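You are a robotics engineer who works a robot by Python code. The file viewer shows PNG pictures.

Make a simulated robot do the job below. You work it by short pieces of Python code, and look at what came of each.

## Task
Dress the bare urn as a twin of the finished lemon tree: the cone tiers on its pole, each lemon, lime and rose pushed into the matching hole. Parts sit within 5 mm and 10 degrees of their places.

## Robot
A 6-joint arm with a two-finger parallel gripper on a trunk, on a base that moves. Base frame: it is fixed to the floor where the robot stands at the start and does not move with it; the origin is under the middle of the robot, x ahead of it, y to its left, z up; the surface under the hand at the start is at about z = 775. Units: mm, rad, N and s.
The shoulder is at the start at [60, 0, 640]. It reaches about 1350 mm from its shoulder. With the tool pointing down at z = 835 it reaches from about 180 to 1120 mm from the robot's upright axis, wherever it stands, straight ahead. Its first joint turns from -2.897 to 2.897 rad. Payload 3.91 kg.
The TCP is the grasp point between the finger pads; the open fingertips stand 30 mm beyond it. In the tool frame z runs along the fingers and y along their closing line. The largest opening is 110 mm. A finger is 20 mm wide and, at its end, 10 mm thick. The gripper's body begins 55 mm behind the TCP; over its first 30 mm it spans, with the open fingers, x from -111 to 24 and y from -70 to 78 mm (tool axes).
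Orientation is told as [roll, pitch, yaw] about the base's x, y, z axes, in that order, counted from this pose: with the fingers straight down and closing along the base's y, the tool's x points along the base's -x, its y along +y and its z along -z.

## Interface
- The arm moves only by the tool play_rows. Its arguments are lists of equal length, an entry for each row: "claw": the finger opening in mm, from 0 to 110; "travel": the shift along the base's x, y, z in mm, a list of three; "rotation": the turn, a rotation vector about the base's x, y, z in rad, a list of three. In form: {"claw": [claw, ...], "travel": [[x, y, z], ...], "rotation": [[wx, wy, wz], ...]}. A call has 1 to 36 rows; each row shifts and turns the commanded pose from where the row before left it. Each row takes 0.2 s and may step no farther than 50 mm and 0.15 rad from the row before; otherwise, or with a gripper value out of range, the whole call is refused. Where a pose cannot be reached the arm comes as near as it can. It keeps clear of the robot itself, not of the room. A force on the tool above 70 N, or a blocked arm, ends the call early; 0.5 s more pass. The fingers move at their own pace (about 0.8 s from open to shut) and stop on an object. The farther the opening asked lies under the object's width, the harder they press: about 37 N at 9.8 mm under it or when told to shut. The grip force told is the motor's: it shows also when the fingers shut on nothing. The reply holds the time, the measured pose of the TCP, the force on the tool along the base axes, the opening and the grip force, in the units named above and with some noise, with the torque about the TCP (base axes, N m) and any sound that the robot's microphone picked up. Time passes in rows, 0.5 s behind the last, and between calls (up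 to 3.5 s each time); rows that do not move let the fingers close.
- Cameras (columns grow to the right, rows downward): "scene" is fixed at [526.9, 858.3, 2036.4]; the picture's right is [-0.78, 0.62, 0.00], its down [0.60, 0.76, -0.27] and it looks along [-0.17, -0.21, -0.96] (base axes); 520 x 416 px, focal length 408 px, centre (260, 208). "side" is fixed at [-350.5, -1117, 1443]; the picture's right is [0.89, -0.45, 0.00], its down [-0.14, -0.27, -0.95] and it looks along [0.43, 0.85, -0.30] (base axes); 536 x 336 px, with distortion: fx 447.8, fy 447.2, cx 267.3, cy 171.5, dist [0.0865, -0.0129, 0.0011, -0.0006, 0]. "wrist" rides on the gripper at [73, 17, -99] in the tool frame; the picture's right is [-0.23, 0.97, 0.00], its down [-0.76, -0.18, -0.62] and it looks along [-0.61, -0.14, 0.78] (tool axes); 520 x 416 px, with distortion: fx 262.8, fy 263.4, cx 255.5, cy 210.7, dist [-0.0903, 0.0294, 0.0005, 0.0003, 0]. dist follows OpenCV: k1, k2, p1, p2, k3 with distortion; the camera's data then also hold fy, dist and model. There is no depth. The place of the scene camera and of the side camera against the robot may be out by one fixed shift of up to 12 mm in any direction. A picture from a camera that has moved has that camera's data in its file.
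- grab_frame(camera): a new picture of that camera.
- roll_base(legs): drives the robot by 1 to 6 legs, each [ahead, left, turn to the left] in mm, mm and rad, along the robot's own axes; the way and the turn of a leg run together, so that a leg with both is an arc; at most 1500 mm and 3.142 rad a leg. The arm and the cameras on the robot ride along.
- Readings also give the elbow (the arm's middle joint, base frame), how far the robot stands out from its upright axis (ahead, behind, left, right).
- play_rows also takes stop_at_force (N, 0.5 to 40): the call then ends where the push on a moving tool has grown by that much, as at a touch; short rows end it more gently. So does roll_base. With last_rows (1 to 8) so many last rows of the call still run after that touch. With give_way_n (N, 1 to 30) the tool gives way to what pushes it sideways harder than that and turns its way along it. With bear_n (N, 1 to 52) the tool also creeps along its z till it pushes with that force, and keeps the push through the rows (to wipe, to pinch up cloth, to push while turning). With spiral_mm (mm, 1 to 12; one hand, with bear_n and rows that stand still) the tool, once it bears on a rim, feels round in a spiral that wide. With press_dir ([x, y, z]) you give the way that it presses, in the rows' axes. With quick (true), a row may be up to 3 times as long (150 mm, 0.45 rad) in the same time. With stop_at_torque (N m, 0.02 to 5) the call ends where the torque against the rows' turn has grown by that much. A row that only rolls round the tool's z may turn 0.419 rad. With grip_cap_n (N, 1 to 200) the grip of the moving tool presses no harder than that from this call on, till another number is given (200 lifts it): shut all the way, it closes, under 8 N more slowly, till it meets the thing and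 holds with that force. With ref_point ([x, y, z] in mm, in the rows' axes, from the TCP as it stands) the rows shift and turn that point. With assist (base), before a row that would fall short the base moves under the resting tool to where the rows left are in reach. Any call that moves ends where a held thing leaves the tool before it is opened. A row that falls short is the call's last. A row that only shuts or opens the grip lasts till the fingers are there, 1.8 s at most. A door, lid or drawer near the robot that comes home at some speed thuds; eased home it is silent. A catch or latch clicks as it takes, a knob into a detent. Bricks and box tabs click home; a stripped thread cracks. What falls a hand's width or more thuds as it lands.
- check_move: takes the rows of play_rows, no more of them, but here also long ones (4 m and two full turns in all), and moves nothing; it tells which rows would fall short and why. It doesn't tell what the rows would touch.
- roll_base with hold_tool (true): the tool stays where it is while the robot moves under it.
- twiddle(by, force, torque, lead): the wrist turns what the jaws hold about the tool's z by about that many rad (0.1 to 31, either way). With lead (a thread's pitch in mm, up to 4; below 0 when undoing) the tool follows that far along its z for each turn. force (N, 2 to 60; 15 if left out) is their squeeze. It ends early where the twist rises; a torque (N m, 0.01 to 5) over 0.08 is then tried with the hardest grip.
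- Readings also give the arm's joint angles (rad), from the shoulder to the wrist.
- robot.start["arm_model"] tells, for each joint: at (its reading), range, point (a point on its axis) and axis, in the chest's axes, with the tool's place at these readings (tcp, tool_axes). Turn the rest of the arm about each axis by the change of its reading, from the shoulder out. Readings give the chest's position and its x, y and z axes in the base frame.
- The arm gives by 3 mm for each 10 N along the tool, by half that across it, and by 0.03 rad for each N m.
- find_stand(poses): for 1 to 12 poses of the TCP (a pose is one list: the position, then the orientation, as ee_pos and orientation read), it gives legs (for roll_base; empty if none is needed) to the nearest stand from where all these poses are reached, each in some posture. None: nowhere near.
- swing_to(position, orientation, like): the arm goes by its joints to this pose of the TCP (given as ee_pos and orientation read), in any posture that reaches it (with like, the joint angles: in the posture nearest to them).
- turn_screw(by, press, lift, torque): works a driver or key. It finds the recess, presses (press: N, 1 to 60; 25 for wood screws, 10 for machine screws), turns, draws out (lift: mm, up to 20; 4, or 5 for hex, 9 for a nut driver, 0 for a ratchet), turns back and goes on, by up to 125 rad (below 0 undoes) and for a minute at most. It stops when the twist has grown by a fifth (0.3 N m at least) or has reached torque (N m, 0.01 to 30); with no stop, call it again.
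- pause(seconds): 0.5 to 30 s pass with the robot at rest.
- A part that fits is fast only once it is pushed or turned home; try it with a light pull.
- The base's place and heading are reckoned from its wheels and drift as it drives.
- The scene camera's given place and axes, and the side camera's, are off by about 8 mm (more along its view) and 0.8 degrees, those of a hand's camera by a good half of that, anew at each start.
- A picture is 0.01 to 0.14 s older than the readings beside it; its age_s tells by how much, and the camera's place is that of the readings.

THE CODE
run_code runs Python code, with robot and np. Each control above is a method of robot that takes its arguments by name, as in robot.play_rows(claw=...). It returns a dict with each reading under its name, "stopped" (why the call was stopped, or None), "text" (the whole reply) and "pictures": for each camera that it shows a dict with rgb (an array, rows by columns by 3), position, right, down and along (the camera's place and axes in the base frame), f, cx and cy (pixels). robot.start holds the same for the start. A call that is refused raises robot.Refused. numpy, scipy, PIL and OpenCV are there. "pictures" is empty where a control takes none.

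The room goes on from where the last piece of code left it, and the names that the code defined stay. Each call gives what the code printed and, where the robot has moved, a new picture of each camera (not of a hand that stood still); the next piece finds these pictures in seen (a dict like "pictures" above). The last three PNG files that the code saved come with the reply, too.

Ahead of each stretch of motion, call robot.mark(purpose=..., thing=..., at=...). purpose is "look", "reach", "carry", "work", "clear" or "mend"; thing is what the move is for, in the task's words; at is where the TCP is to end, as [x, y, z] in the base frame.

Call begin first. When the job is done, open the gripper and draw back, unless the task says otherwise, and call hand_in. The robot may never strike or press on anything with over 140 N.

Request:
begin()

```text
The code runs in /workdir/runs/start0.
t: 0.0
ee_pos: [592.3, -28.5, 1144.9]
orientation: [0.0, 0.001, 0.0]
ft_force: [0.5, -0.6, 0.0]
moment: [0.0, 0.01, 0.02]
opening: 110.0
finger_force: 0.0
joint angles: [0.054, -0.087, 0.0, 1.527, 0.0, 1.7, -0.054]
elbow: [53.0, 0.2, 1234.0]
robot x, y, heading: [3.1, 1.1, -0.003]
stands out: [707.0, 305.0, 305.0, 305.0]
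chest position: [62.1, -0.6, 639.9]
chest axes: [[1.0, 0.0, -0.0026], [0.0, 1.0, 0.0001], [0.0026, -0.0001, 1.0]]
at 0 s; pictures: scene, wrist, side
```

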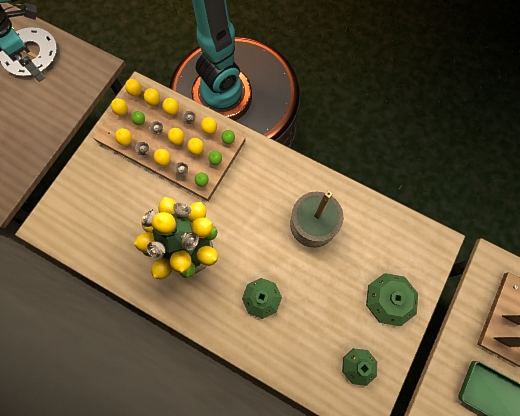

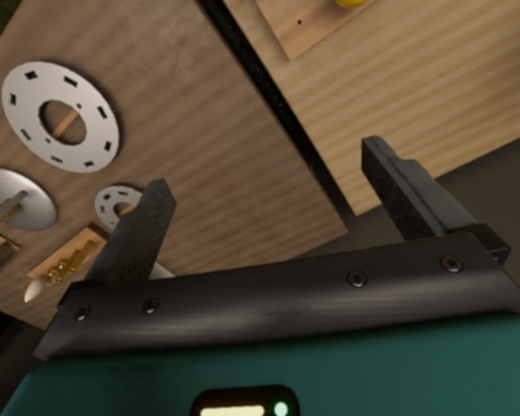

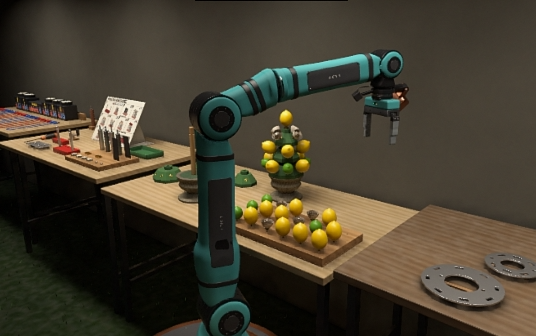

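```python
import cv2, json
from PIL import Image
print(robot.start.keys())
print(robot.start['arm_model'])
P=robot.start['pictures']
for k,v in P.items():
    print(k,{a:(b if a!='rgb' else b.shape) for a,b in v.items()})
def crop(img,x0,y0,x1,y1,s,name):
    im=img[y0:y1,x0:x1]
    im=cv2.resize(im,None,fx=s,fy=s,interpolation=cv2.INTER_CUBIC)
    Image.fromarray(im).save(name)
crop(P['scene']['rgb'],80,60,280,290,5,'a.png')
crop(P['scene']['rgb'],230,170,440,400,5,'b.png')
crop(P['side']['rgb'],140,100,380,270,5,'c.png')
```

```text
dict_keys(['stopped', 'text', 't', 'ee_pos', 'orientation', 'ft_force', 'moment', 'opening', 'finger_force', 'joint angles', 'elbow', 'robot x, y, heading', 'stands out', 'chest position', 'chest axes', 'pictures', 'arm_model'])
{'at': [0.05445, -0.08796, 0.0, 1.52769, 0.0, 1.70047, -0.0548], 'range': [[-2.86234, 2.86234], [-1.46608, 2.05949], [0.0, 0.0], [0.03491, 2.56563], [-2.86234, 2.86234], [-2.00713, 2.00713], [-3.00197, 3.00197]], 'point': [[-1.3, 0.0, -149.3], [-1.6, 0.1, 0.7], [-17.7, 0.9, 177.8], [-9.1, 0.4, 595.2], [158.0, -8.7, 664.4], [526.2, -28.8, 714.0], [526.5, -28.8, 644.0]], 'axis': [[0.0026, -0.0001, -1.0], [0.0545, 0.9985, 0.0001], [0.0, 0.0, 0.0], [0.0545, 0.9985, 0.0001], [0.9896, -0.054, 0.1332], [0.0545, 0.9985, 0.0], [0.0039, -0.0002, -1.0]], 'slides': [False, False, False, False, False, False, False], 'tcp': [527.0, -28.8, 509.0], 'tool_axes': [[-1.0, -0.0002, -0.0039], [-0.0002, 1.0, -0.0002], [0.0039, -0.0002, -1.0]]}
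scene {'position': array([ 526.9,  858.3, 2036.4]), 'right': array([-0.7845,  0.6201,  0.    ]), 'down': array([ 0.5975,  0.756 , -0.2674]), 'along': array([-0.1658, -0.2098, -0.9636]), 'f': 408.4, 'cx': 260.0, 'cy': 208.0, 'age_s': 0.106, 'rgb': (416, 520, 3)}
wrist {'position': array([ 518.3,  -11.8, 1244. ]), 'right': array([ 0.2263,  0.9741, -0.0012]), 'down': array([ 0.7634, -0.1766,  0.6213]), 'along': array([ 0.605 , -0.1415, -0.7836]), 'f': 262.8, 'cx': 255.5, 'cy': 210.7, 'fy': 263.4, 'dist': array([-0.0903,  0.0294,  0.0005,  0.0003,  0.    ]), 'model': 'radial', 'age_s': 0.098, 'rgb': (416, 520, 3)}
side {'position': array([ -350.5, -1117. ,  1443. ]), 'right': array([ 0.8917, -0.4527,  0.    ]), 'down': array([-0.137 , -0.2698, -0.9531]), 'along': array([ 0.4314,  0.8499, -0.3026]), 'f': 447.8, 'cx': 267.3, 'cy': 171.5, 'fy': 447.2, 'dist': array([ 0.0865, -0.0129,  0.0011, -0.0006,  0.    ]), 'model': 'radial', 'age_s': 0.097, 'rgb': (336, 536, 3)}
at 0 s; pictures: a.png, b.png, c.png
```

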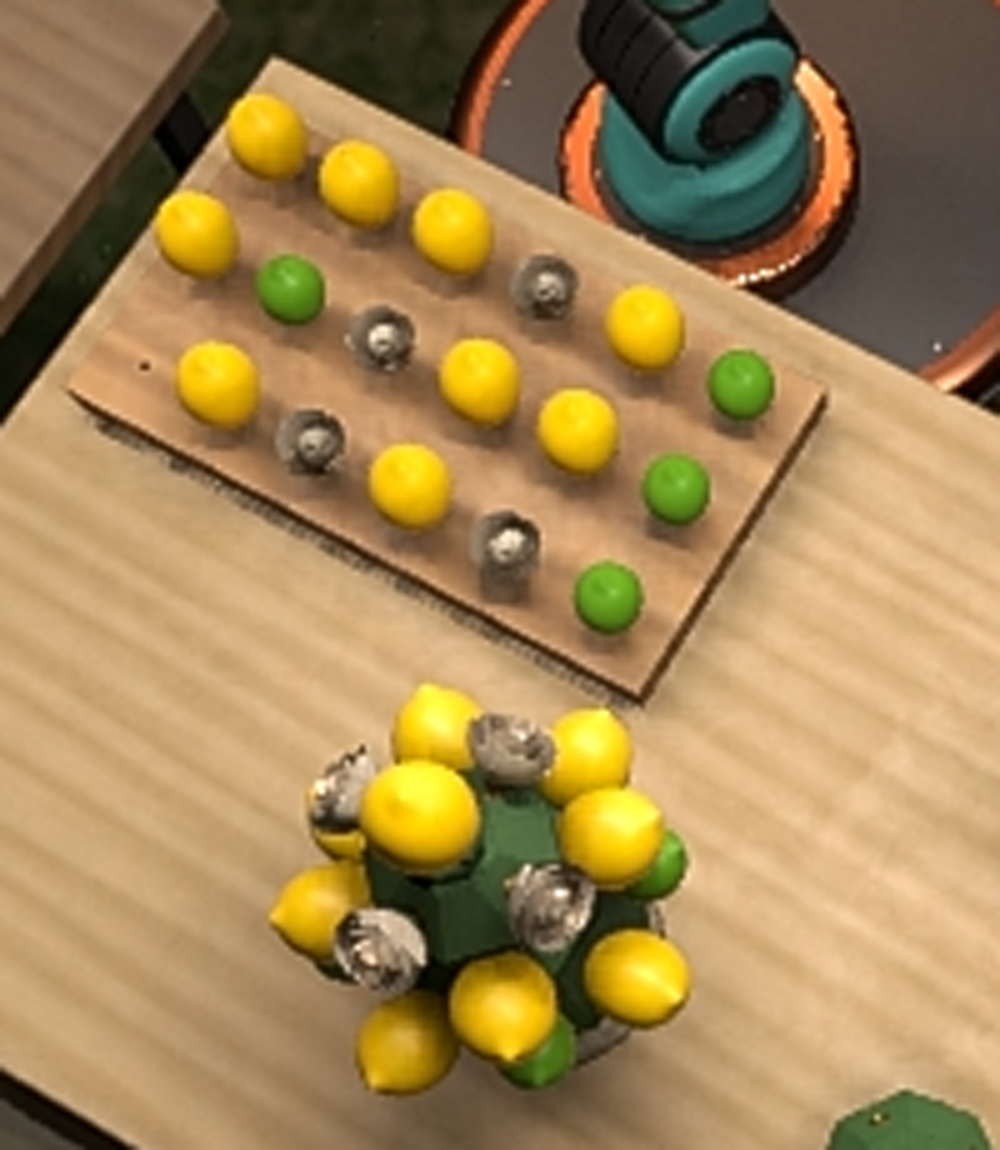

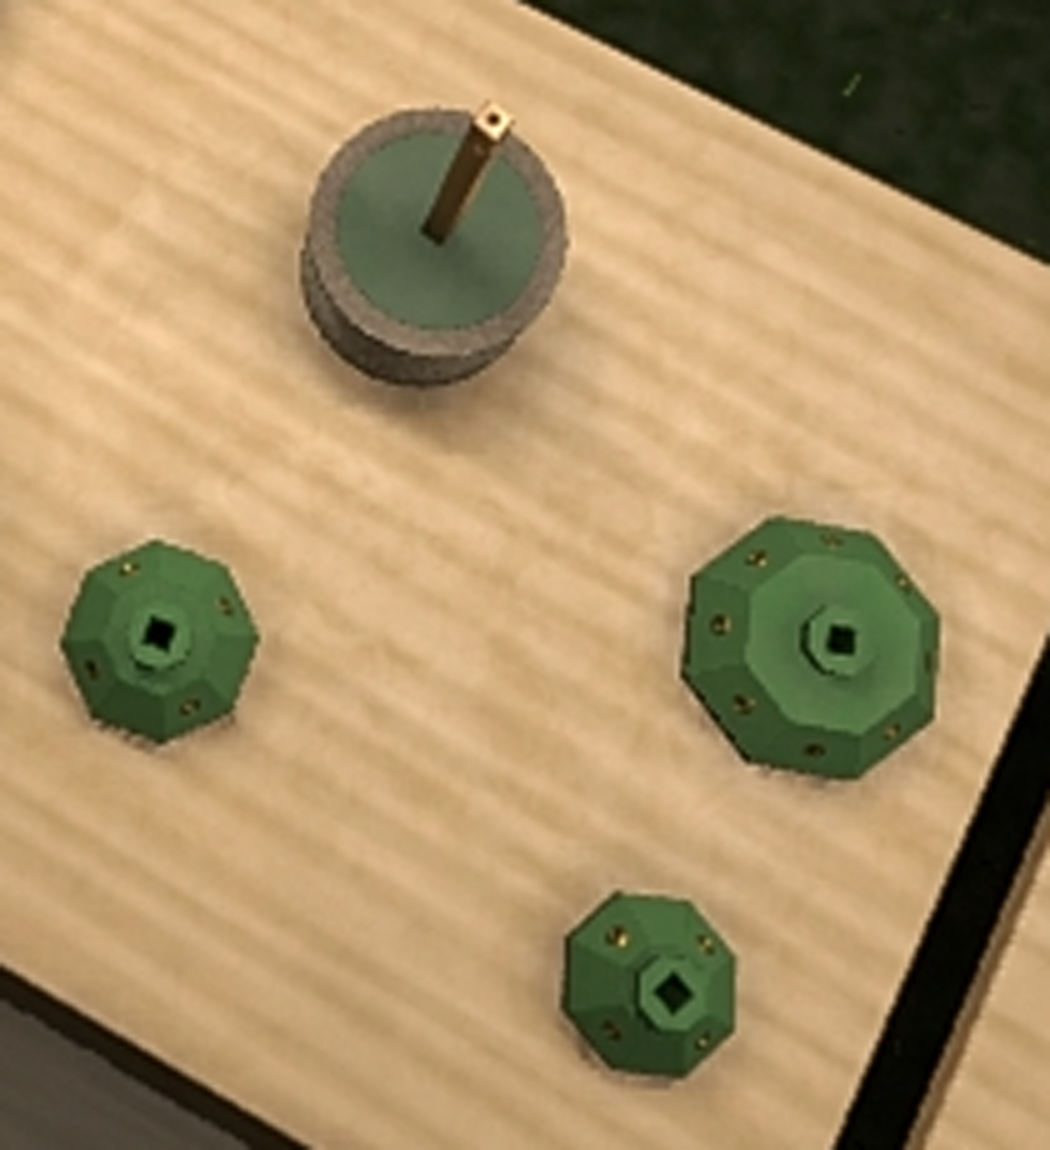

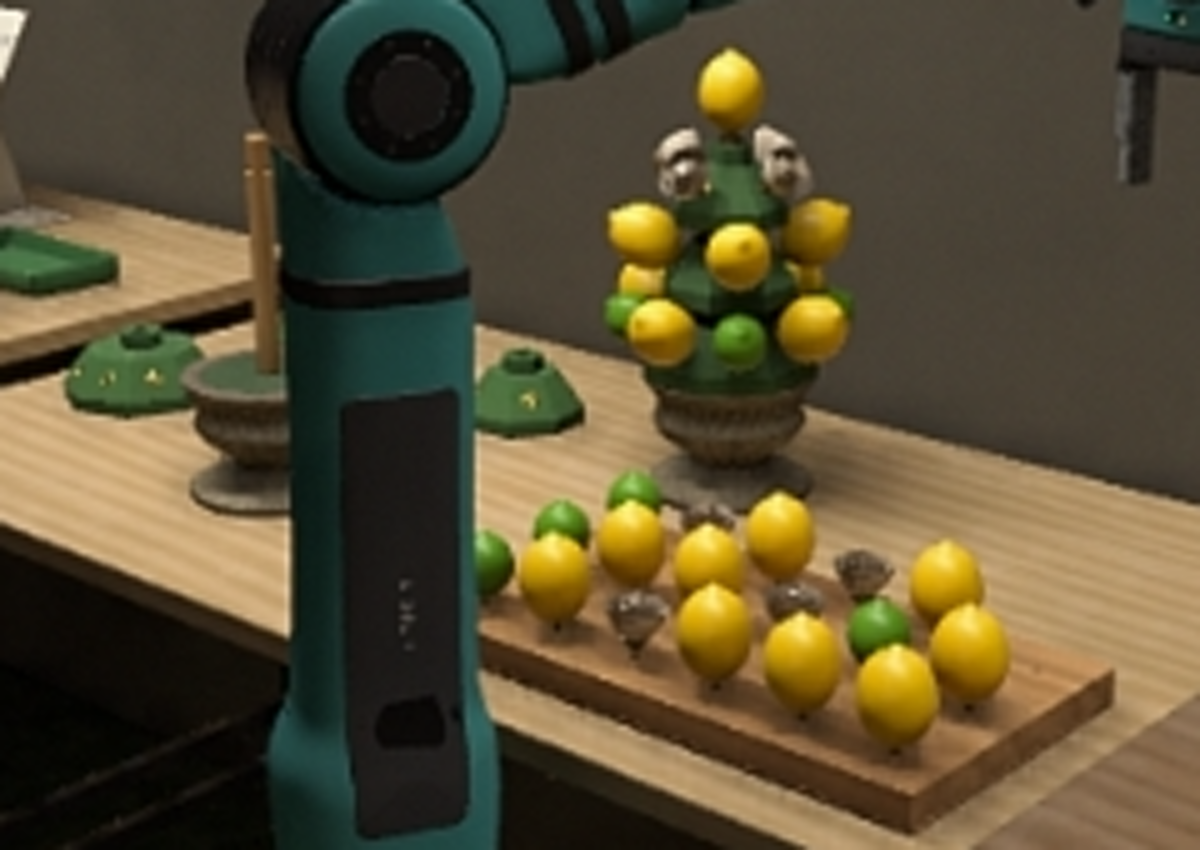

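```python
from scipy.spatial.transform import Rotation as Rot
from scipy.optimize import least_squares
def grab(cam,n=1):
    ims=[]
    for i in range(n):
        r=robot.grab_frame(camera=cam)
        p=r['pictures'][cam] if 'pictures' in r else r
        ims.append(p['rgb'].astype(np.float32))
    q=dict(p); q['rgb']=np.clip(np.mean(ims,0)+0.5,0,255).astype(np.uint8); q['f32']=np.mean(ims,0)
    return q
r=robot.grab_frame(camera='scene'); print(r.keys(), r['text'])
S0=grab('scene',12); D0=grab('side',12)
def camR(c): return np.array([c['right'],c['down'],c['along']],float)
def K(c): return np.array([[c['f'],0,c['cx']],[0,c.get('fy',c['f']),c['cy']],[0,0,1.]])
def dist(c): return np.array(c.get('dist',np.zeros(5)),float)
def proj(c,X):
    X=np.atleast_2d(np.array(X,float))
    Xc=(X-np.array(c['position']))@camR(c).T
    x=Xc[:,0]/Xc[:,2]; y=Xc[:,1]/Xc[:,2]
    k1,k2,p1,p2,k3=dist(c); r2=x*x+y*y
    f=1+k1*r2+k2*r2*r2+k3*r2**3
    xd=x*f+2*p1*x*y+p2*(r2+2*x*x); yd=y*f+p1*(r2+2*y*y)+2*p2*x*y
    return np.stack([xd*c['f']+c['cx'],yd*c.get('fy',c['f'])+c['cy']],1)
def ray(c,uv):
    p=cv2.undistortPointsIter(np.array(uv,float).reshape(-1,1,2),K(c),dist(c),None,None,(cv2.TERM_CRITERIA_COUNT|cv2.TERM_CRITERIA_EPS,50,1e-9)).reshape(-1,2)
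    d=np.c_[p,np.ones(len(p))]@camR(c)
    d/=np.linalg.norm(d,axis=1,keepdims=True)
    return d
def onz(c,uv,z):
    d=ray(c,uv); o=np.array(c['position'],float)
    return o+d*((z-o[2])/d[:,2])[:,None]
def tri(obs):
    A=np.zeros((3,3)); b=np.zeros(3)
    for c,uv in obs:
        d=ray(c,uv)[0]; M=np.eye(3)-np.outer(d,d); A+=M; b+=M@np.array(c['position'],float)
    X=np.linalg.solve(A,b)
    return X,[np.round(proj(c,X)[0]-uv,2) for c,uv in obs]
np.set_printoptions(suppress=True,precision=2,linewidth=160)
def zoom(c,x0,y0,x1,y1,s,name,pts=None,grid=10,gamma=1.0):
    img=c['rgb'] if isinstance(c,dict) else c
    H,W=img.shape[:2]
    x0=max(0,int(x0));y0=max(0,int(y0));x1=min(W,int(x1));y1=min(H,int(y1))
    im=img[y0:y1,x0:x1]
    if gamma!=1.0: im=(255*(im/255.)**gamma).astype(np.uint8)
    im=cv2.resize(im,None,fx=s,fy=s,interpolation=cv2.INTER_CUBIC).copy()
    if grid:
        for x in range((x0//grid+1)*grid,x1,grid):
            X=int((x-x0+0.5)*s); cv2.line(im,(X,0),(X,8),(255,255,255),1); cv2.putText(im,str(x),(X-12,20),0,0.38,(0,255,255),1)
        for y in range((y0//grid+1)*grid,y1,grid):
            Y=int((y-y0+0.5)*s); cv2.line(im,(0,Y),(8,Y),(255,255,255),1); cv2.putText(im,str(y),(10,Y+4),0,0.38,(0,255,255),1)
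    if pts is not None:
        for p in np.atleast_2d(pts):
            if np.all(np.abs(p)<5000):
                cv2.circle(im,(int(round((p[0]-x0+0.5)*s-0.5)),int(round((p[1]-y0+0.5)*s-0.5))),2,(255,0,0),-1)
    if name: Image.fromarray(im).save(name)
    return im
zoom(S0,125,185,230,290,10,'a.png',gamma=0.8)
zoom(D0,245,100,330,210,10,'b.png',gamma=0.7)
zoom(S0,330,260,430,395,8,'c.png',gamma=0.8)
```

```text
dict_keys(['stopped', 'text', 'taken', 'pictures']) taken
at 0 s; pictures: a.png, b.png, c.png
```

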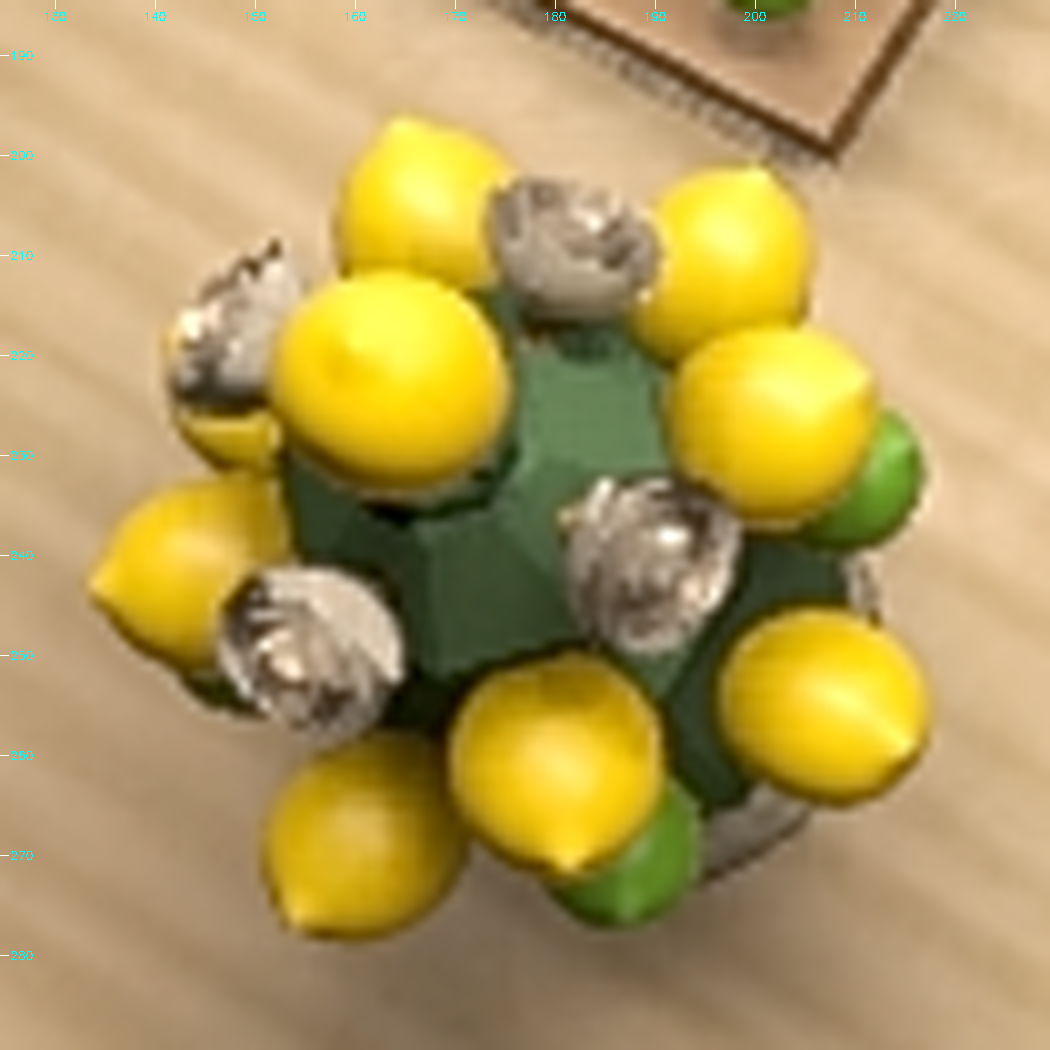

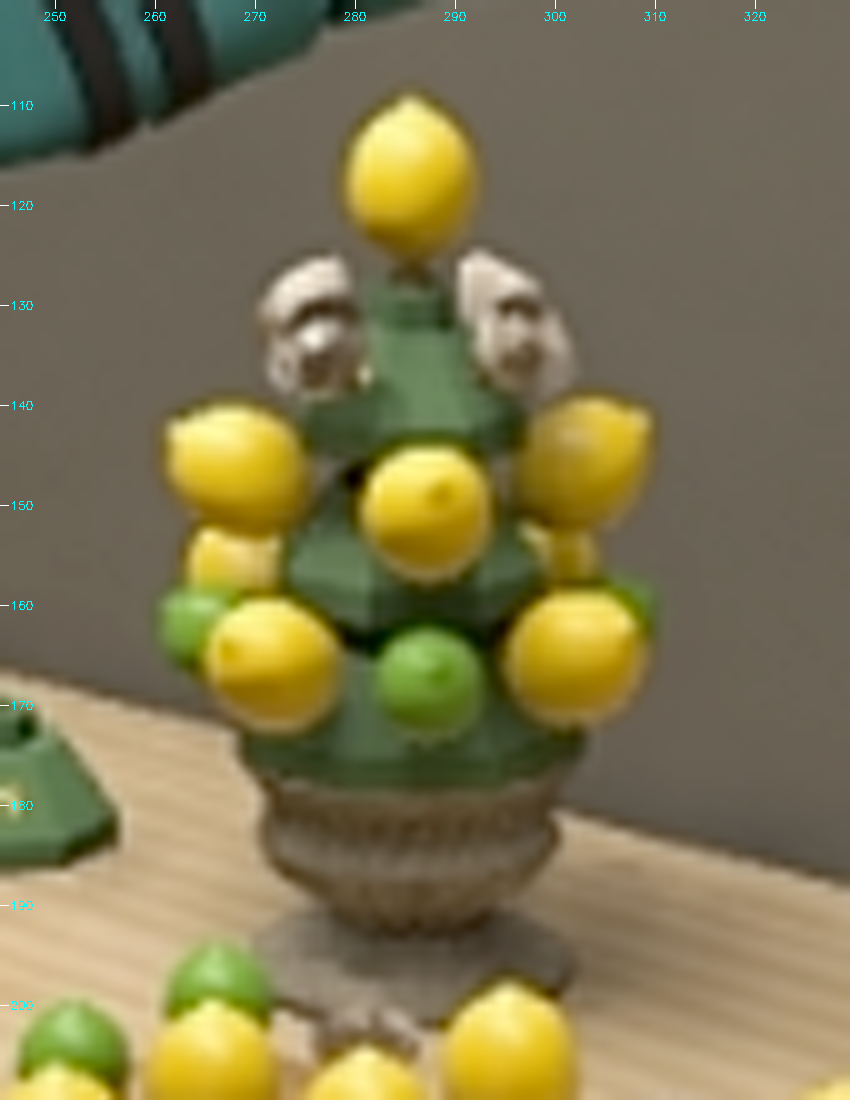

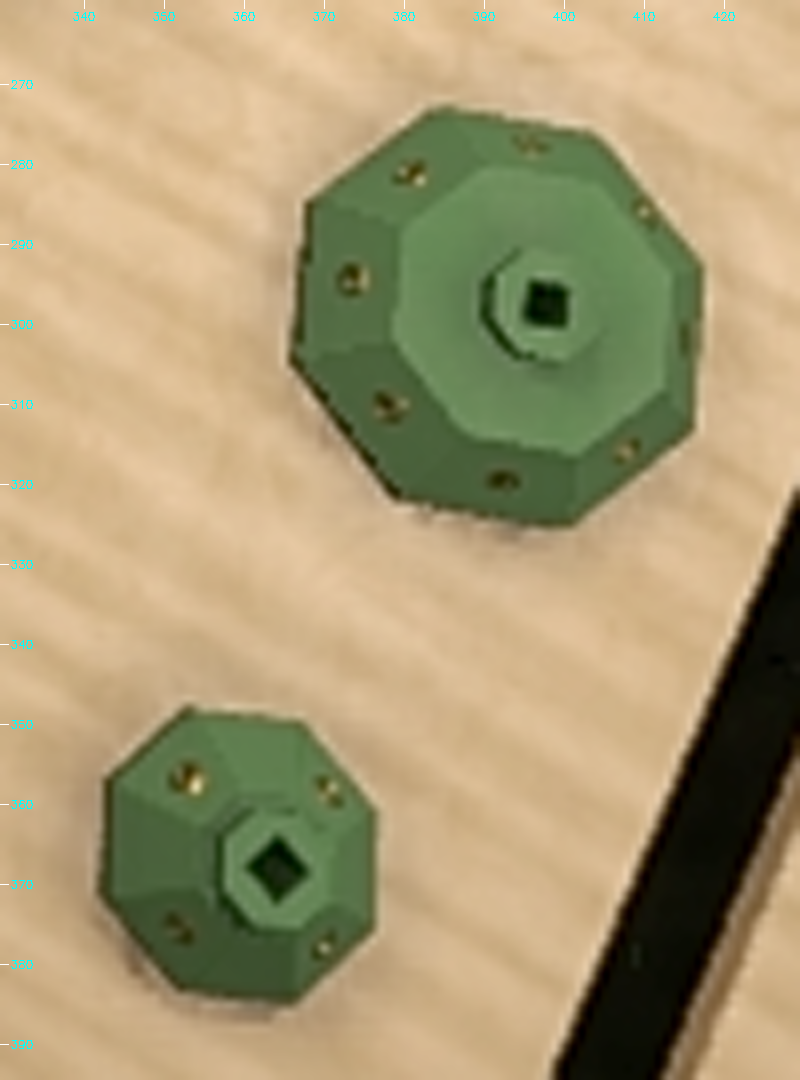

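```python
zoom(S0,235,180,350,325,7,'a.png',gamma=0.8)
zoom(D0,145,118,262,210,9,'b.png',gamma=0.7)
zoom(D0,230,185,370,270,8,'c.png',gamma=0.7)
```

```text
at 0 s; pictures: a.png, b.png, c.png
```

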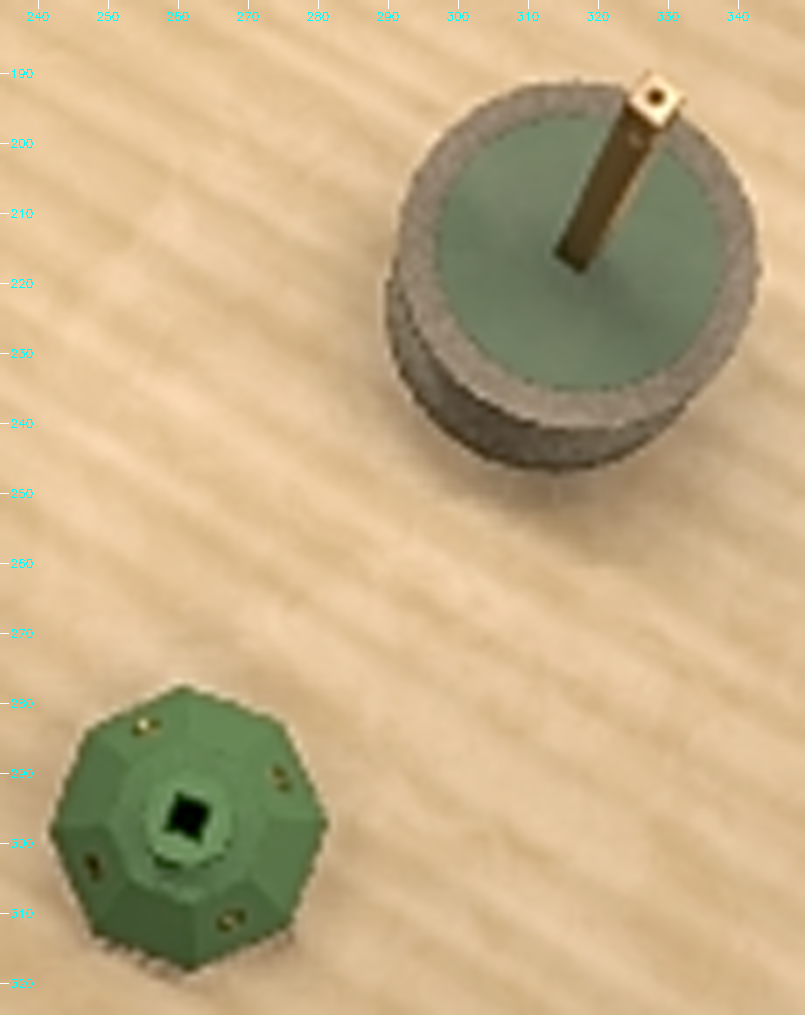

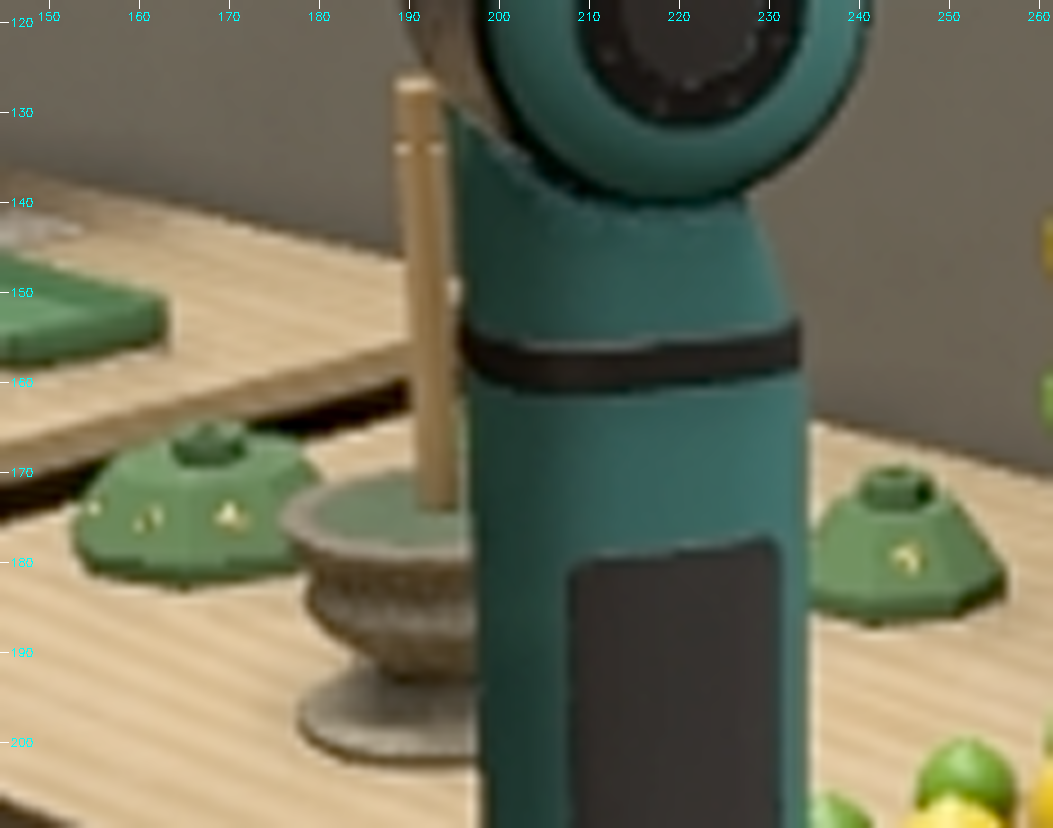

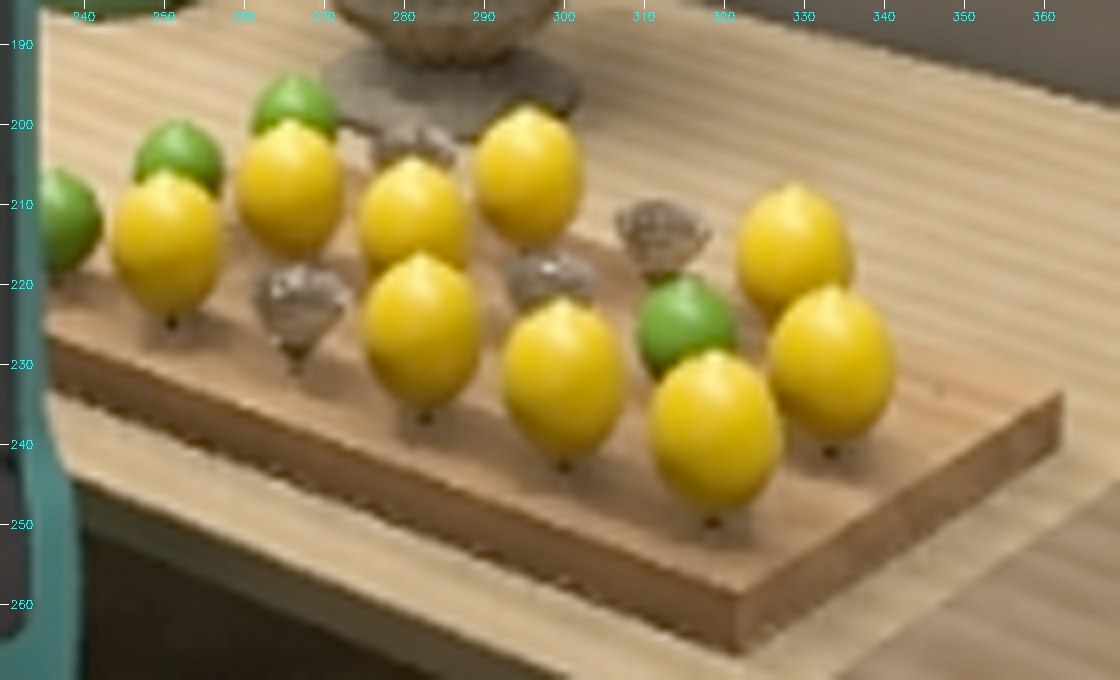

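```python
T=lambda a,b: tri([(S0,np.array(a)),(D0,np.array(b))])
print('pole top',T((328.2,193.4),(190.7,126.8)))
print('pole base',T((317,215.5),(193.2,173.6)))
print('big top',T((397.7,297.4),(167.8,165.6)))
print('mid top',T((261.5,296.2),(244.3,170.6)))
print('tree top lemon',T((163.7,222.3),(285.7,117.2)))
print('rack corner',T((94,137.5),(362.2,233.5)))
print('rack empty hole',T((108.5,132.8),(347.3,233.3)))
print('lemon',T((132.8,87),(319,238.5)))
print('lemon',T((119,106.5),(333.5,229.8)))
print('lime',T((201.3,179),(266.3,199.3)))
print('rose',T((188.5,117.3),(267,221.7)))
for n,uv in dict(tabl=[(134,71),(464,237),(16,236)]).items(): print(onz(S0,uv,775))
print('small',onz(S0,[(364,368)],840))
print('rack',onz(S0,[(94,137.5),(207.8,199.6),(245,138.5)],800))
```

```text
pole top (array([ 204.84,  717.57, 1046.42]), [array([-3.06,  1.17]), array([-1.94, -0.43])])
pole base (array([206.14, 720.14, 834.54]), [array([-2.35,  0.82]), array([-1.73, -0.28])])
big top (array([ 174.07, 1054.71,  787.89]), [array([-4.31,  1.47]), array([-2.64, -0.69])])
mid top (array([486.53, 800.38, 784.56]), [array([-2.91,  0.75]), array([-1.88, -0.  ])])
tree top lemon (array([ 570.19,  533.79, 1085.34]), [array([-1.98,  0.26]), array([-1.1 ,  0.21])])
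rack corner (array([600.58,  25.55, 751.48]), [array([-1.42, -0.05]), array([-1.27,  0.37])])
rack empty hole (array([551.2 ,  44.47, 755.01]), [array([-1.12, -0.01]), array([-1.02,  0.26])])
lemon (array([390.78, -20.18, 798.91]), [array([-0.62,  0.01]), array([-0.65,  0.12])])
lemon (array([469.26,  12.78, 799.09]), [array([-0.86, -0.01]), array([-0.83,  0.19])])
lime (array([405.07, 390.76, 789.55]), [array([-1.44,  0.27]), array([-1.19,  0.09])])
rose (array([307.54, 187.77, 791.88]), [array([-0.82,  0.13]), array([-0.8 ,  0.06])])
[[ 347.63  -86.73  775.  ]
 [-134.54 1055.52  775.  ]
 [ 968.63  179.45  775.  ]]
small [[ 379.65 1131.87  840.  ]]
rack [[594.19  60.01 800.  ]
 [426.48 465.21 800.  ]
 [205.49 371.83 800.  ]]
at 0 s; pictures: none, as the robot has not moved
```

```python
def RofO(o): return Rot.from_euler('xyz',o).as_matrix()@np.diag([-1.,1,-1])
def OofR(R): return Rot.from_matrix(R@np.diag([-1.,1,-1])).as_euler('xyz')
p0=np.array(robot.start['ee_pos']);R0=RofO(robot.start['orientation'])
tp=np.array([[0,0,0],[0,55,30],[0,-55,30],[73,17,-99],[0,0,-205]]+[[x,y,z] for x in(-111,24) for y in (-70,78) for z in(-55,-85)])
W=p0+tp@R0.T
zoom(D0,335,40,430,155,9,'a.png',pts=proj(D0,W),gamma=0.6)
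zoom(S0,0,0,90,100,9,'b.png',pts=proj(S0,W),gamma=0.6)
W0=grab('wrist',8)
zoom(W0,0,0,520,416,2,'c.png',grid=20,pts=proj(W0,p0+np.array([[x,y,z] for x in(-10,10) for y in (-55,55) for z in(30,0,-30)])@R0.T),gamma=0.6)
```

```text
at 0 s; pictures: a.png, b.png, c.png
```

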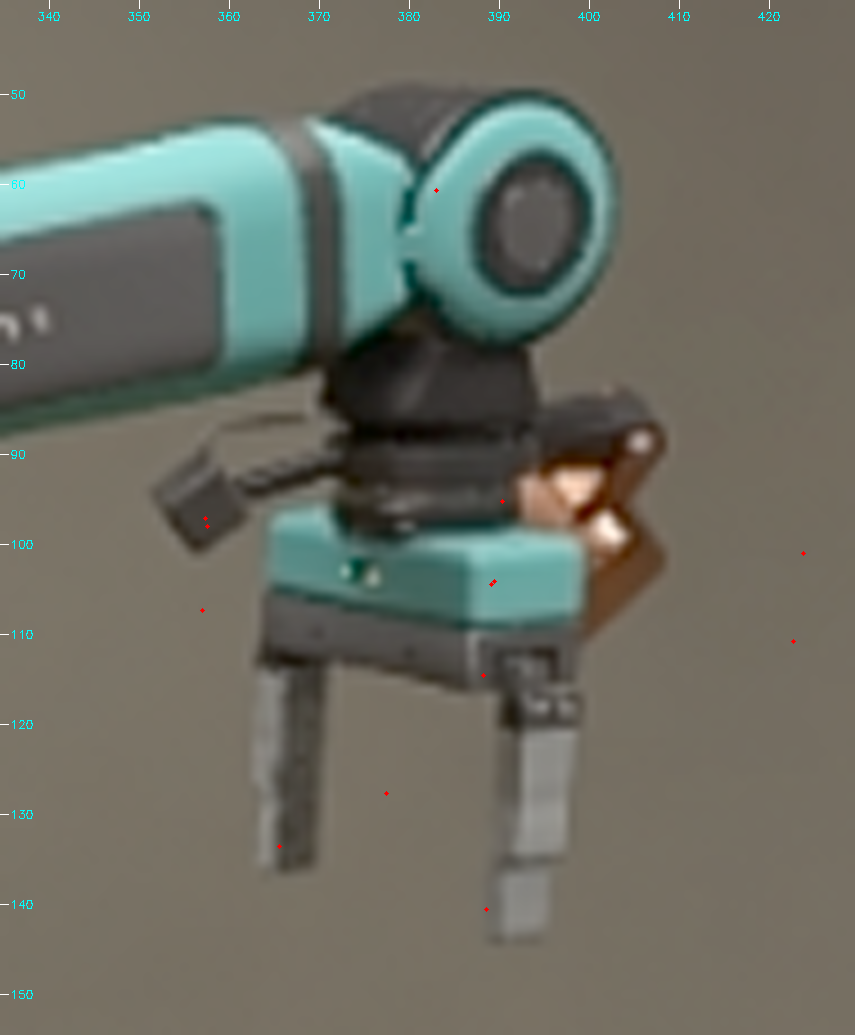

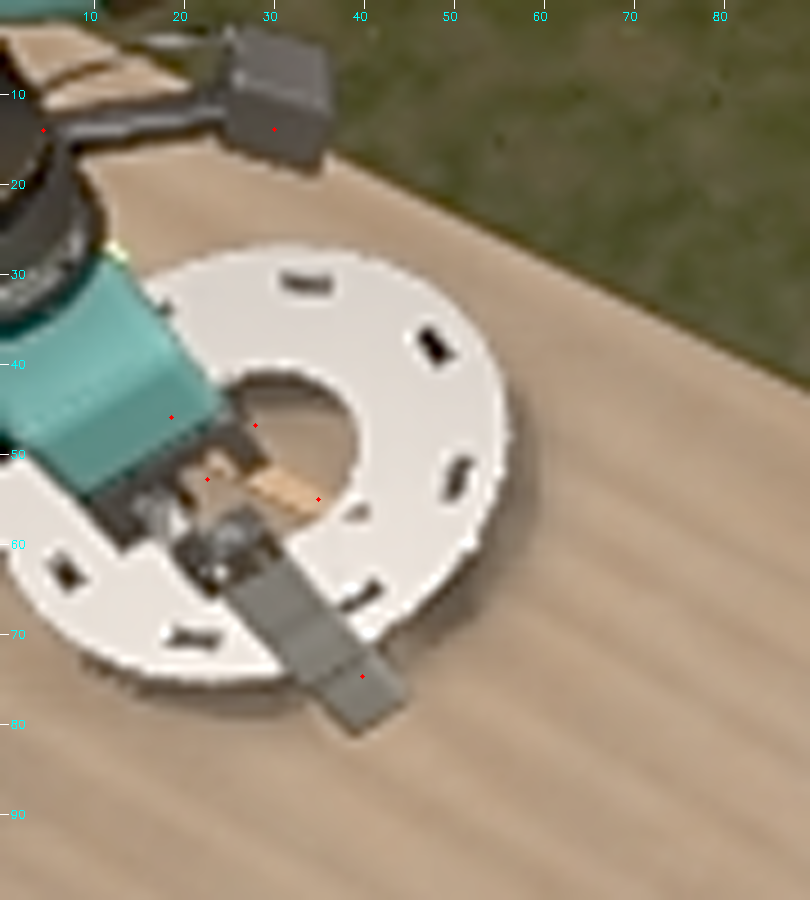

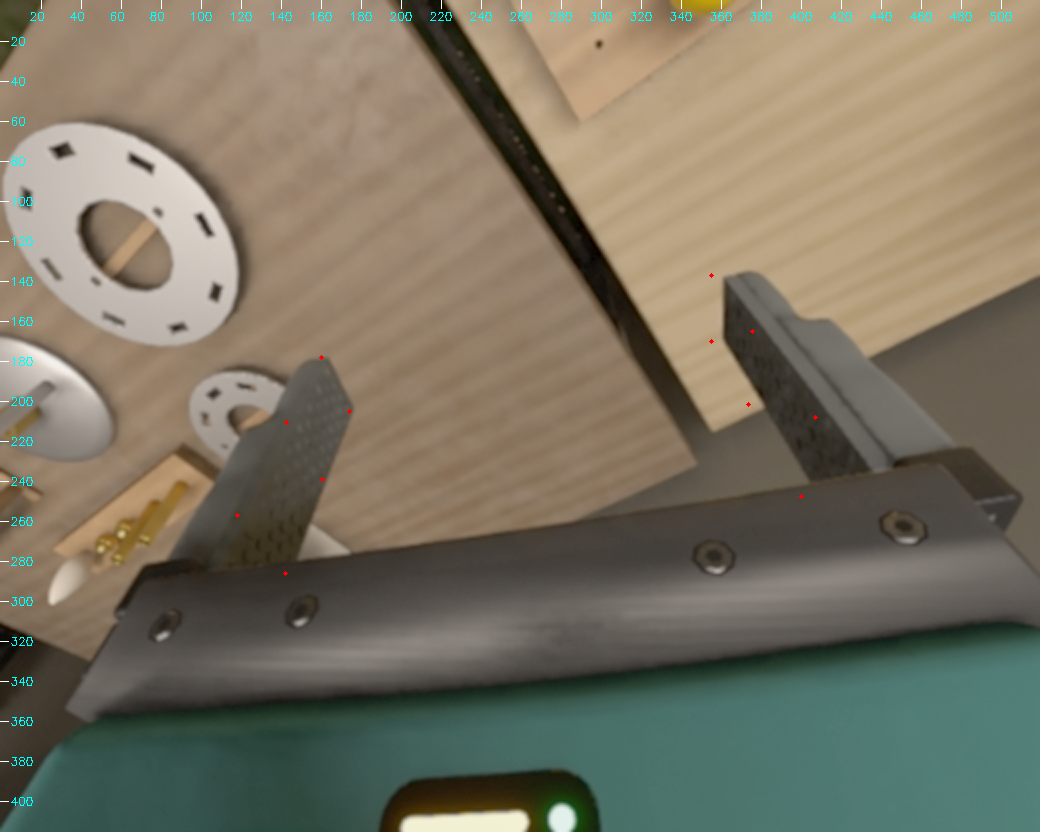

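```python
AM=robot.start['arm_model']
q_at=np.array(AM['at']); QR=np.array(AM['range']); JP=np.array(AM['point']); JA=np.array(AM['axis'])
tcp0=np.array(AM['tcp']); Rt0=np.array(AM['tool_axes']).T
IDX=[0,1,3,4,5,6]
def rv(v): return Rot.from_rotvec(v).as_matrix()
def Rz(a): return rv([0,0,a])
def fk_chest(q):
    R=np.eye(3); t=np.zeros(3); pts=[]; axs=[]
    for i in IDX:
        pts.append(R@JP[i]+t); a=JA[i]/np.linalg.norm(JA[i]); axs.append(R@a)
        Ri=cv2.Rodrigues(a*(q[i]-q_at[i]))[0]; ti=JP[i]-Ri@JP[i]
        t=R@ti+t; R=R@Ri
    return R@tcp0+t, R@Rt0, np.array(pts), np.array(axs)
CH=dict(p=np.array(robot.start['chest position']),R=np.array(robot.start['chest axes']).T)
def fk(q,ch=None):
    ch=ch or CH
    p,R,pts,axs=fk_chest(q)
    return ch['R']@p+ch['p'], ch['R']@R, pts@ch['R'].T+ch['p'], axs@ch['R'].T
def ik(p,R,q0,ch=None,it=30):
    q=np.array(q0,float)
    for k in range(it):
        pp,RR,pts,axs=fk(q,ch)
        e=np.r_[(p-pp)/300,cv2.Rodrigues(R@RR.T)[0].ravel()]
        if np.linalg.norm(e)<1e-4: break
        J=np.vstack([np.cross(axs,pp-pts).T/300,axs.T])
        dq=np.linalg.solve(J.T@J+1e-5*np.eye(6),J.T@e)
        m=np.abs(dq).max()
        if m>0.5: dq*=0.5/m
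        q[IDX]+=dq
    return q,np.linalg.norm(e)
def margin(q): return np.min(np.minimum(q[IDX]-QR[IDX,0],QR[IDX,1]-q[IDX]))
def wrap(a): return (a+np.pi)%(2*np.pi)-np.pi
def ik0(p,R,ch=None):
    ch=ch or CH
    w=ch['R'].T@(p-205*R[:,2]-ch['p']); az=np.arctan2(w[1],w[0])
    z=ch['R'].T@R[:,2]; x=ch['R'].T@R[:,0]
    best=None
    for d in (0,1.5,-1.5,2.8):
        q=q_at.copy(); q[0]=-az; q[6]=d
        q,e=ik(p,R,q,ch)
        q[[0,4,5,6]]=wrap(q[[0,4,5,6]])
        if q[5]<0: q[5]*=-1; q[4]=wrap(q[4]+np.pi); q[6]=wrap(q[6]+np.pi)
        if e<1e-3: return q,e
    return q,e
def toolR(az,el):
    # fingers point along heading az, el below level; camera side (+x) on top / ahead
    z=np.array([np.cos(az)*np.cos(el),np.sin(az)*np.cos(el),-np.sin(el)])
    x=np.array([np.cos(az)*np.sin(el),np.sin(az)*np.sin(el),np.cos(el)])
    return np.c_[x,np.cross(z,x),z]
print(fk(np.array(robot.start['joint angles']))[0],robot.start['ee_pos'])
d2r=np.pi/180
e=onz(S0,[(134,71),(464,237),(16,236)],735); print(e)
TH=np.arctan2(-(e[1]-e[0])[0],(e[1]-e[0])[1]); print('table heading',TH/d2r)
U=np.array([np.cos(TH),np.sin(TH),0]);V=np.array([-np.sin(TH),np.cos(TH),0])
URN=np.array([205,718,0.])
print('edge u',e@U,'v',e@V,'urn',URN@U,URN@V)
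for v0 in (250,350,450,580):
  for u0 in (0,):
    ch=dict(p=CH['p']+U*u0+V*v0,R=CH['R'])
    print('--- v0',v0)
    for el in (50,60):
      out=[]
      for k in range(8):
        a=TH+k*np.pi/4
        n=np.array([np.cos(a),np.sin(a),0])
        p=URN+n*125+[0,0,910]
        q,er=ik0(p,toolR(a+np.pi,el*d2r),ch)
        out.append('%d:[%.2f %.2f %.2f %.2f]'%(k,q[3],q[4],q[5],q[6]))
      print(el,' '.join(out))
```

```text
[ 591.08  -29.25 1147.39] [592.3, -28.5, 1144.9]
[[ 341.94 -116.7   735.  ]
 [-155.51 1061.78  735.  ]
 [ 982.64  157.92  735.  ]]
table heading 22.885529755411394
edge u [269.64 269.64 966.71] v [-240.49 1038.67 -236.65] urn 468.08709406444774 581.7589469619705
--- v0 250
50 0:[1.58 0.32 1.88 0.49] 1:[1.47 -0.04 1.99 -0.05] 2:[1.62 -0.38 1.83 -0.58] 3:[1.94 -0.64 1.50 -1.04] 4:[2.25 -0.76 1.03 -1.64] 5:[2.37 0.16 0.59 2.90] 6:[2.20 0.76 1.13 1.49] 7:[1.87 0.60 1.57 0.95]
60 0:[1.61 0.25 1.74 0.49] 1:[1.52 -0.03 1.83 -0.05] 2:[1.65 -0.30 1.70 -0.59] 3:[1.93 -0.50 1.42 -1.11] 4:[2.20 -0.54 1.05 -1.82] 5:[2.31 0.09 0.78 2.97] 6:[2.16 0.56 1.13 1.65] 7:[1.87 0.47 1.48 1.01]
--- v0 350
50 0:[1.67 0.24 1.89 0.36] 1:[1.62 -0.10 1.93 -0.15] 2:[1.79 -0.42 1.76 -0.64] 3:[2.09 -0.67 1.45 -1.09] 4:[2.36 -0.72 0.99 -1.80] 5:[2.42 0.45 0.74 2.42] 6:[2.22 0.73 1.29 1.32] 7:[1.91 0.53 1.65 0.82]
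60 0:[1.70 0.19 1.74 0.37] 1:[1.66 -0.08 1.78 -0.15] 2:[1.81 -0.33 1.64 -0.66] 3:[2.07 -0.52 1.38 -1.19] 4:[2.31 -0.49 1.03 -2.00] 5:[2.36 0.27 0.87 2.59] 6:[2.18 0.55 1.25 1.46] 7:[1.91 0.42 1.55 0.87]
--- v0 450
50 0:[1.73 0.15 1.90 0.23] 1:[1.74 -0.18 1.89 -0.27] 2:[1.94 -0.48 1.70 -0.72] 3:[2.22 -0.70 1.40 -1.19] 4:[2.44 -0.61 0.92 -2.09] 5:[2.43 0.66 0.97 1.97] 6:[2.20 0.68 1.43 1.15] 7:[1.92 0.45 1.72 0.68]
60 0:[1.77 0.12 1.75 0.23] 1:[1.77 -0.14 1.74 -0.27] 2:[1.95 -0.38 1.59 -0.76] 3:[2.20 -0.54 1.34 -1.31] 4:[2.39 -0.40 0.99 -2.29] 5:[2.38 0.44 1.02 2.17] 6:[2.18 0.53 1.36 1.25] 7:[1.93 0.36 1.61 0.72]
--- v0 580
50 0:[1.77 0.03 1.91 0.04] 1:[1.85 -0.29 1.83 -0.43] 2:[2.08 -0.56 1.61 -0.87] 3:[2.35 -0.73 1.30 -1.41] 4:[2.49 -0.15 0.76 -2.90] 5:[2.38 0.73 1.23 1.53] 6:[2.13 0.60 1.57 0.94] 7:[1.88 0.34 1.80 0.50]
60 0:[1.80 0.02 1.76 0.04] 1:[1.87 -0.23 1.69 -0.44] 2:[2.08 -0.44 1.52 -0.93] 3:[2.31 -0.55 1.26 -1.56] 4:[2.43 -0.09 0.92 -2.97] 5:[2.34 0.54 1.21 1.70] 6:[2.12 0.47 1.48 1.01] 7:[1.90 0.27 1.67 0.52]
at 0 s; pictures: none, as the robot has not moved
```

```python
pts=[U*u+V*v+[0,0,z] for u in (305,) for v in range(0,800,100) for z in (0,150,300)]
zoom(D0,60,150,400,336,3,'a.png',gamma=0.45,grid=20,pts=proj(D0,pts))
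zoom(S0,130,0,520,260,3,'b.png',gamma=0.5,grid=20,pts=proj(S0,[V*420+305*np.array([np.cos(a),np.sin(a),0])+[0,0,200] for a in np.linspace(0,6.28,40)]))
```

```text
at 0 s; pictures: a.png, b.png
```

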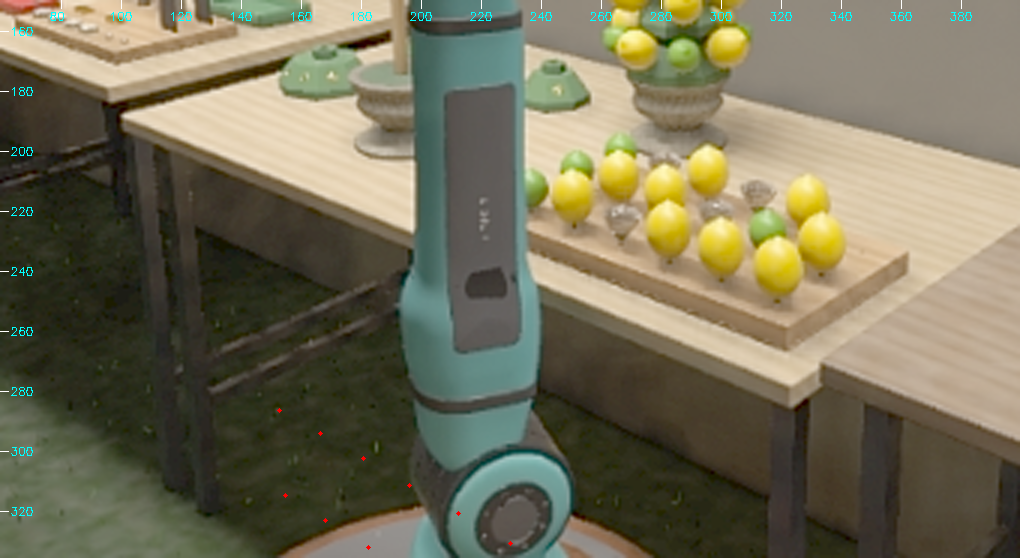

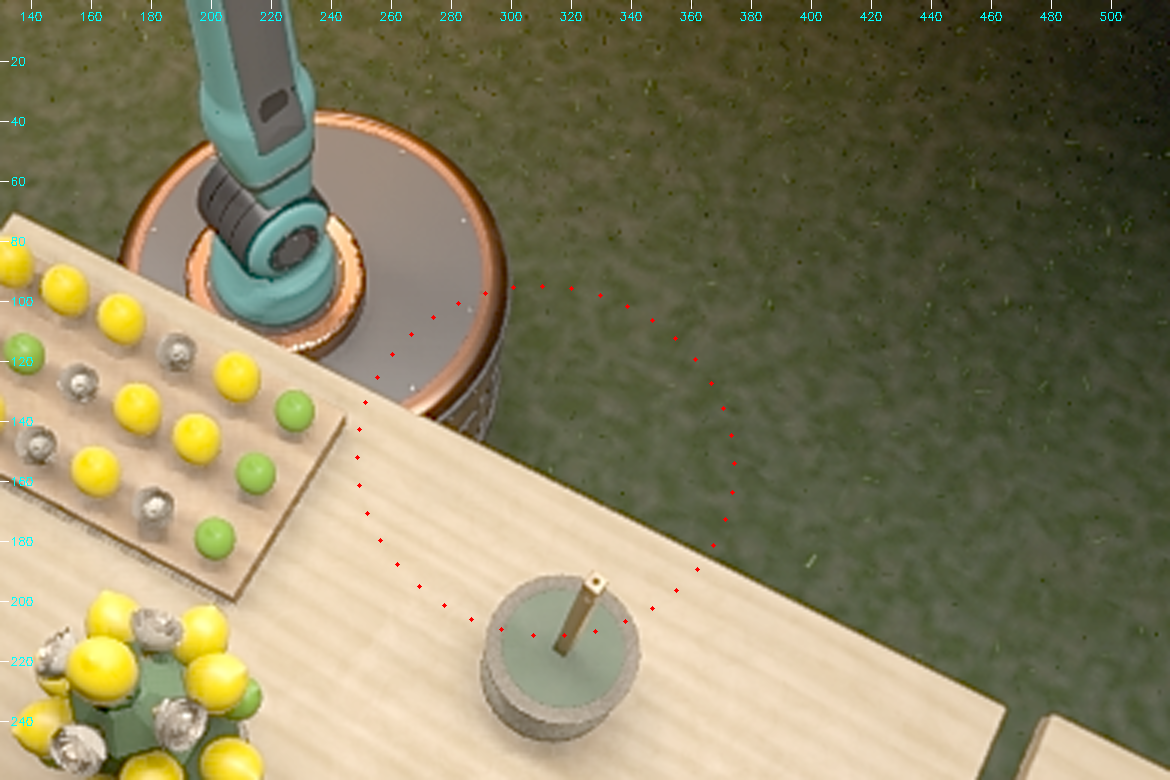

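```python
mv=U*(-10)+V*420
robot.mark(purpose='reach',thing='large cone tier',at=[float(x) for x in p0+mv])
r=robot.roll_base(legs=[[float(mv[0]),float(mv[1]),0.0]])
print(r['text'])
```

```text
t: 2.7
ee_pos: [417.4, 360.0, 1145.0]
orientation: [0.0, 0.001, 0.002]
ft_force: [0.4, 0.2, -0.6]
moment: [0.01, 0.01, 0.0]
opening: 110.0
finger_force: 0.1
joint angles: [0.054, -0.087, 0.0, 1.527, 0.0, 1.702, -0.056]
elbow: [-121.9, 388.3, 1235.2]
robot x, y, heading: [-177.7, 384.4, 0.003]
stands out: [708.0, 305.0, 305.0, 305.0]
chest position: [-113.1, 387.4, 639.6]
chest axes: [[1.0, 0.0015, -0.0027], [-0.0014, 1.0, 0.0003], [0.0027, -0.0003, 1.0]]
at 3 s; pictures: scene, wrist, side
```

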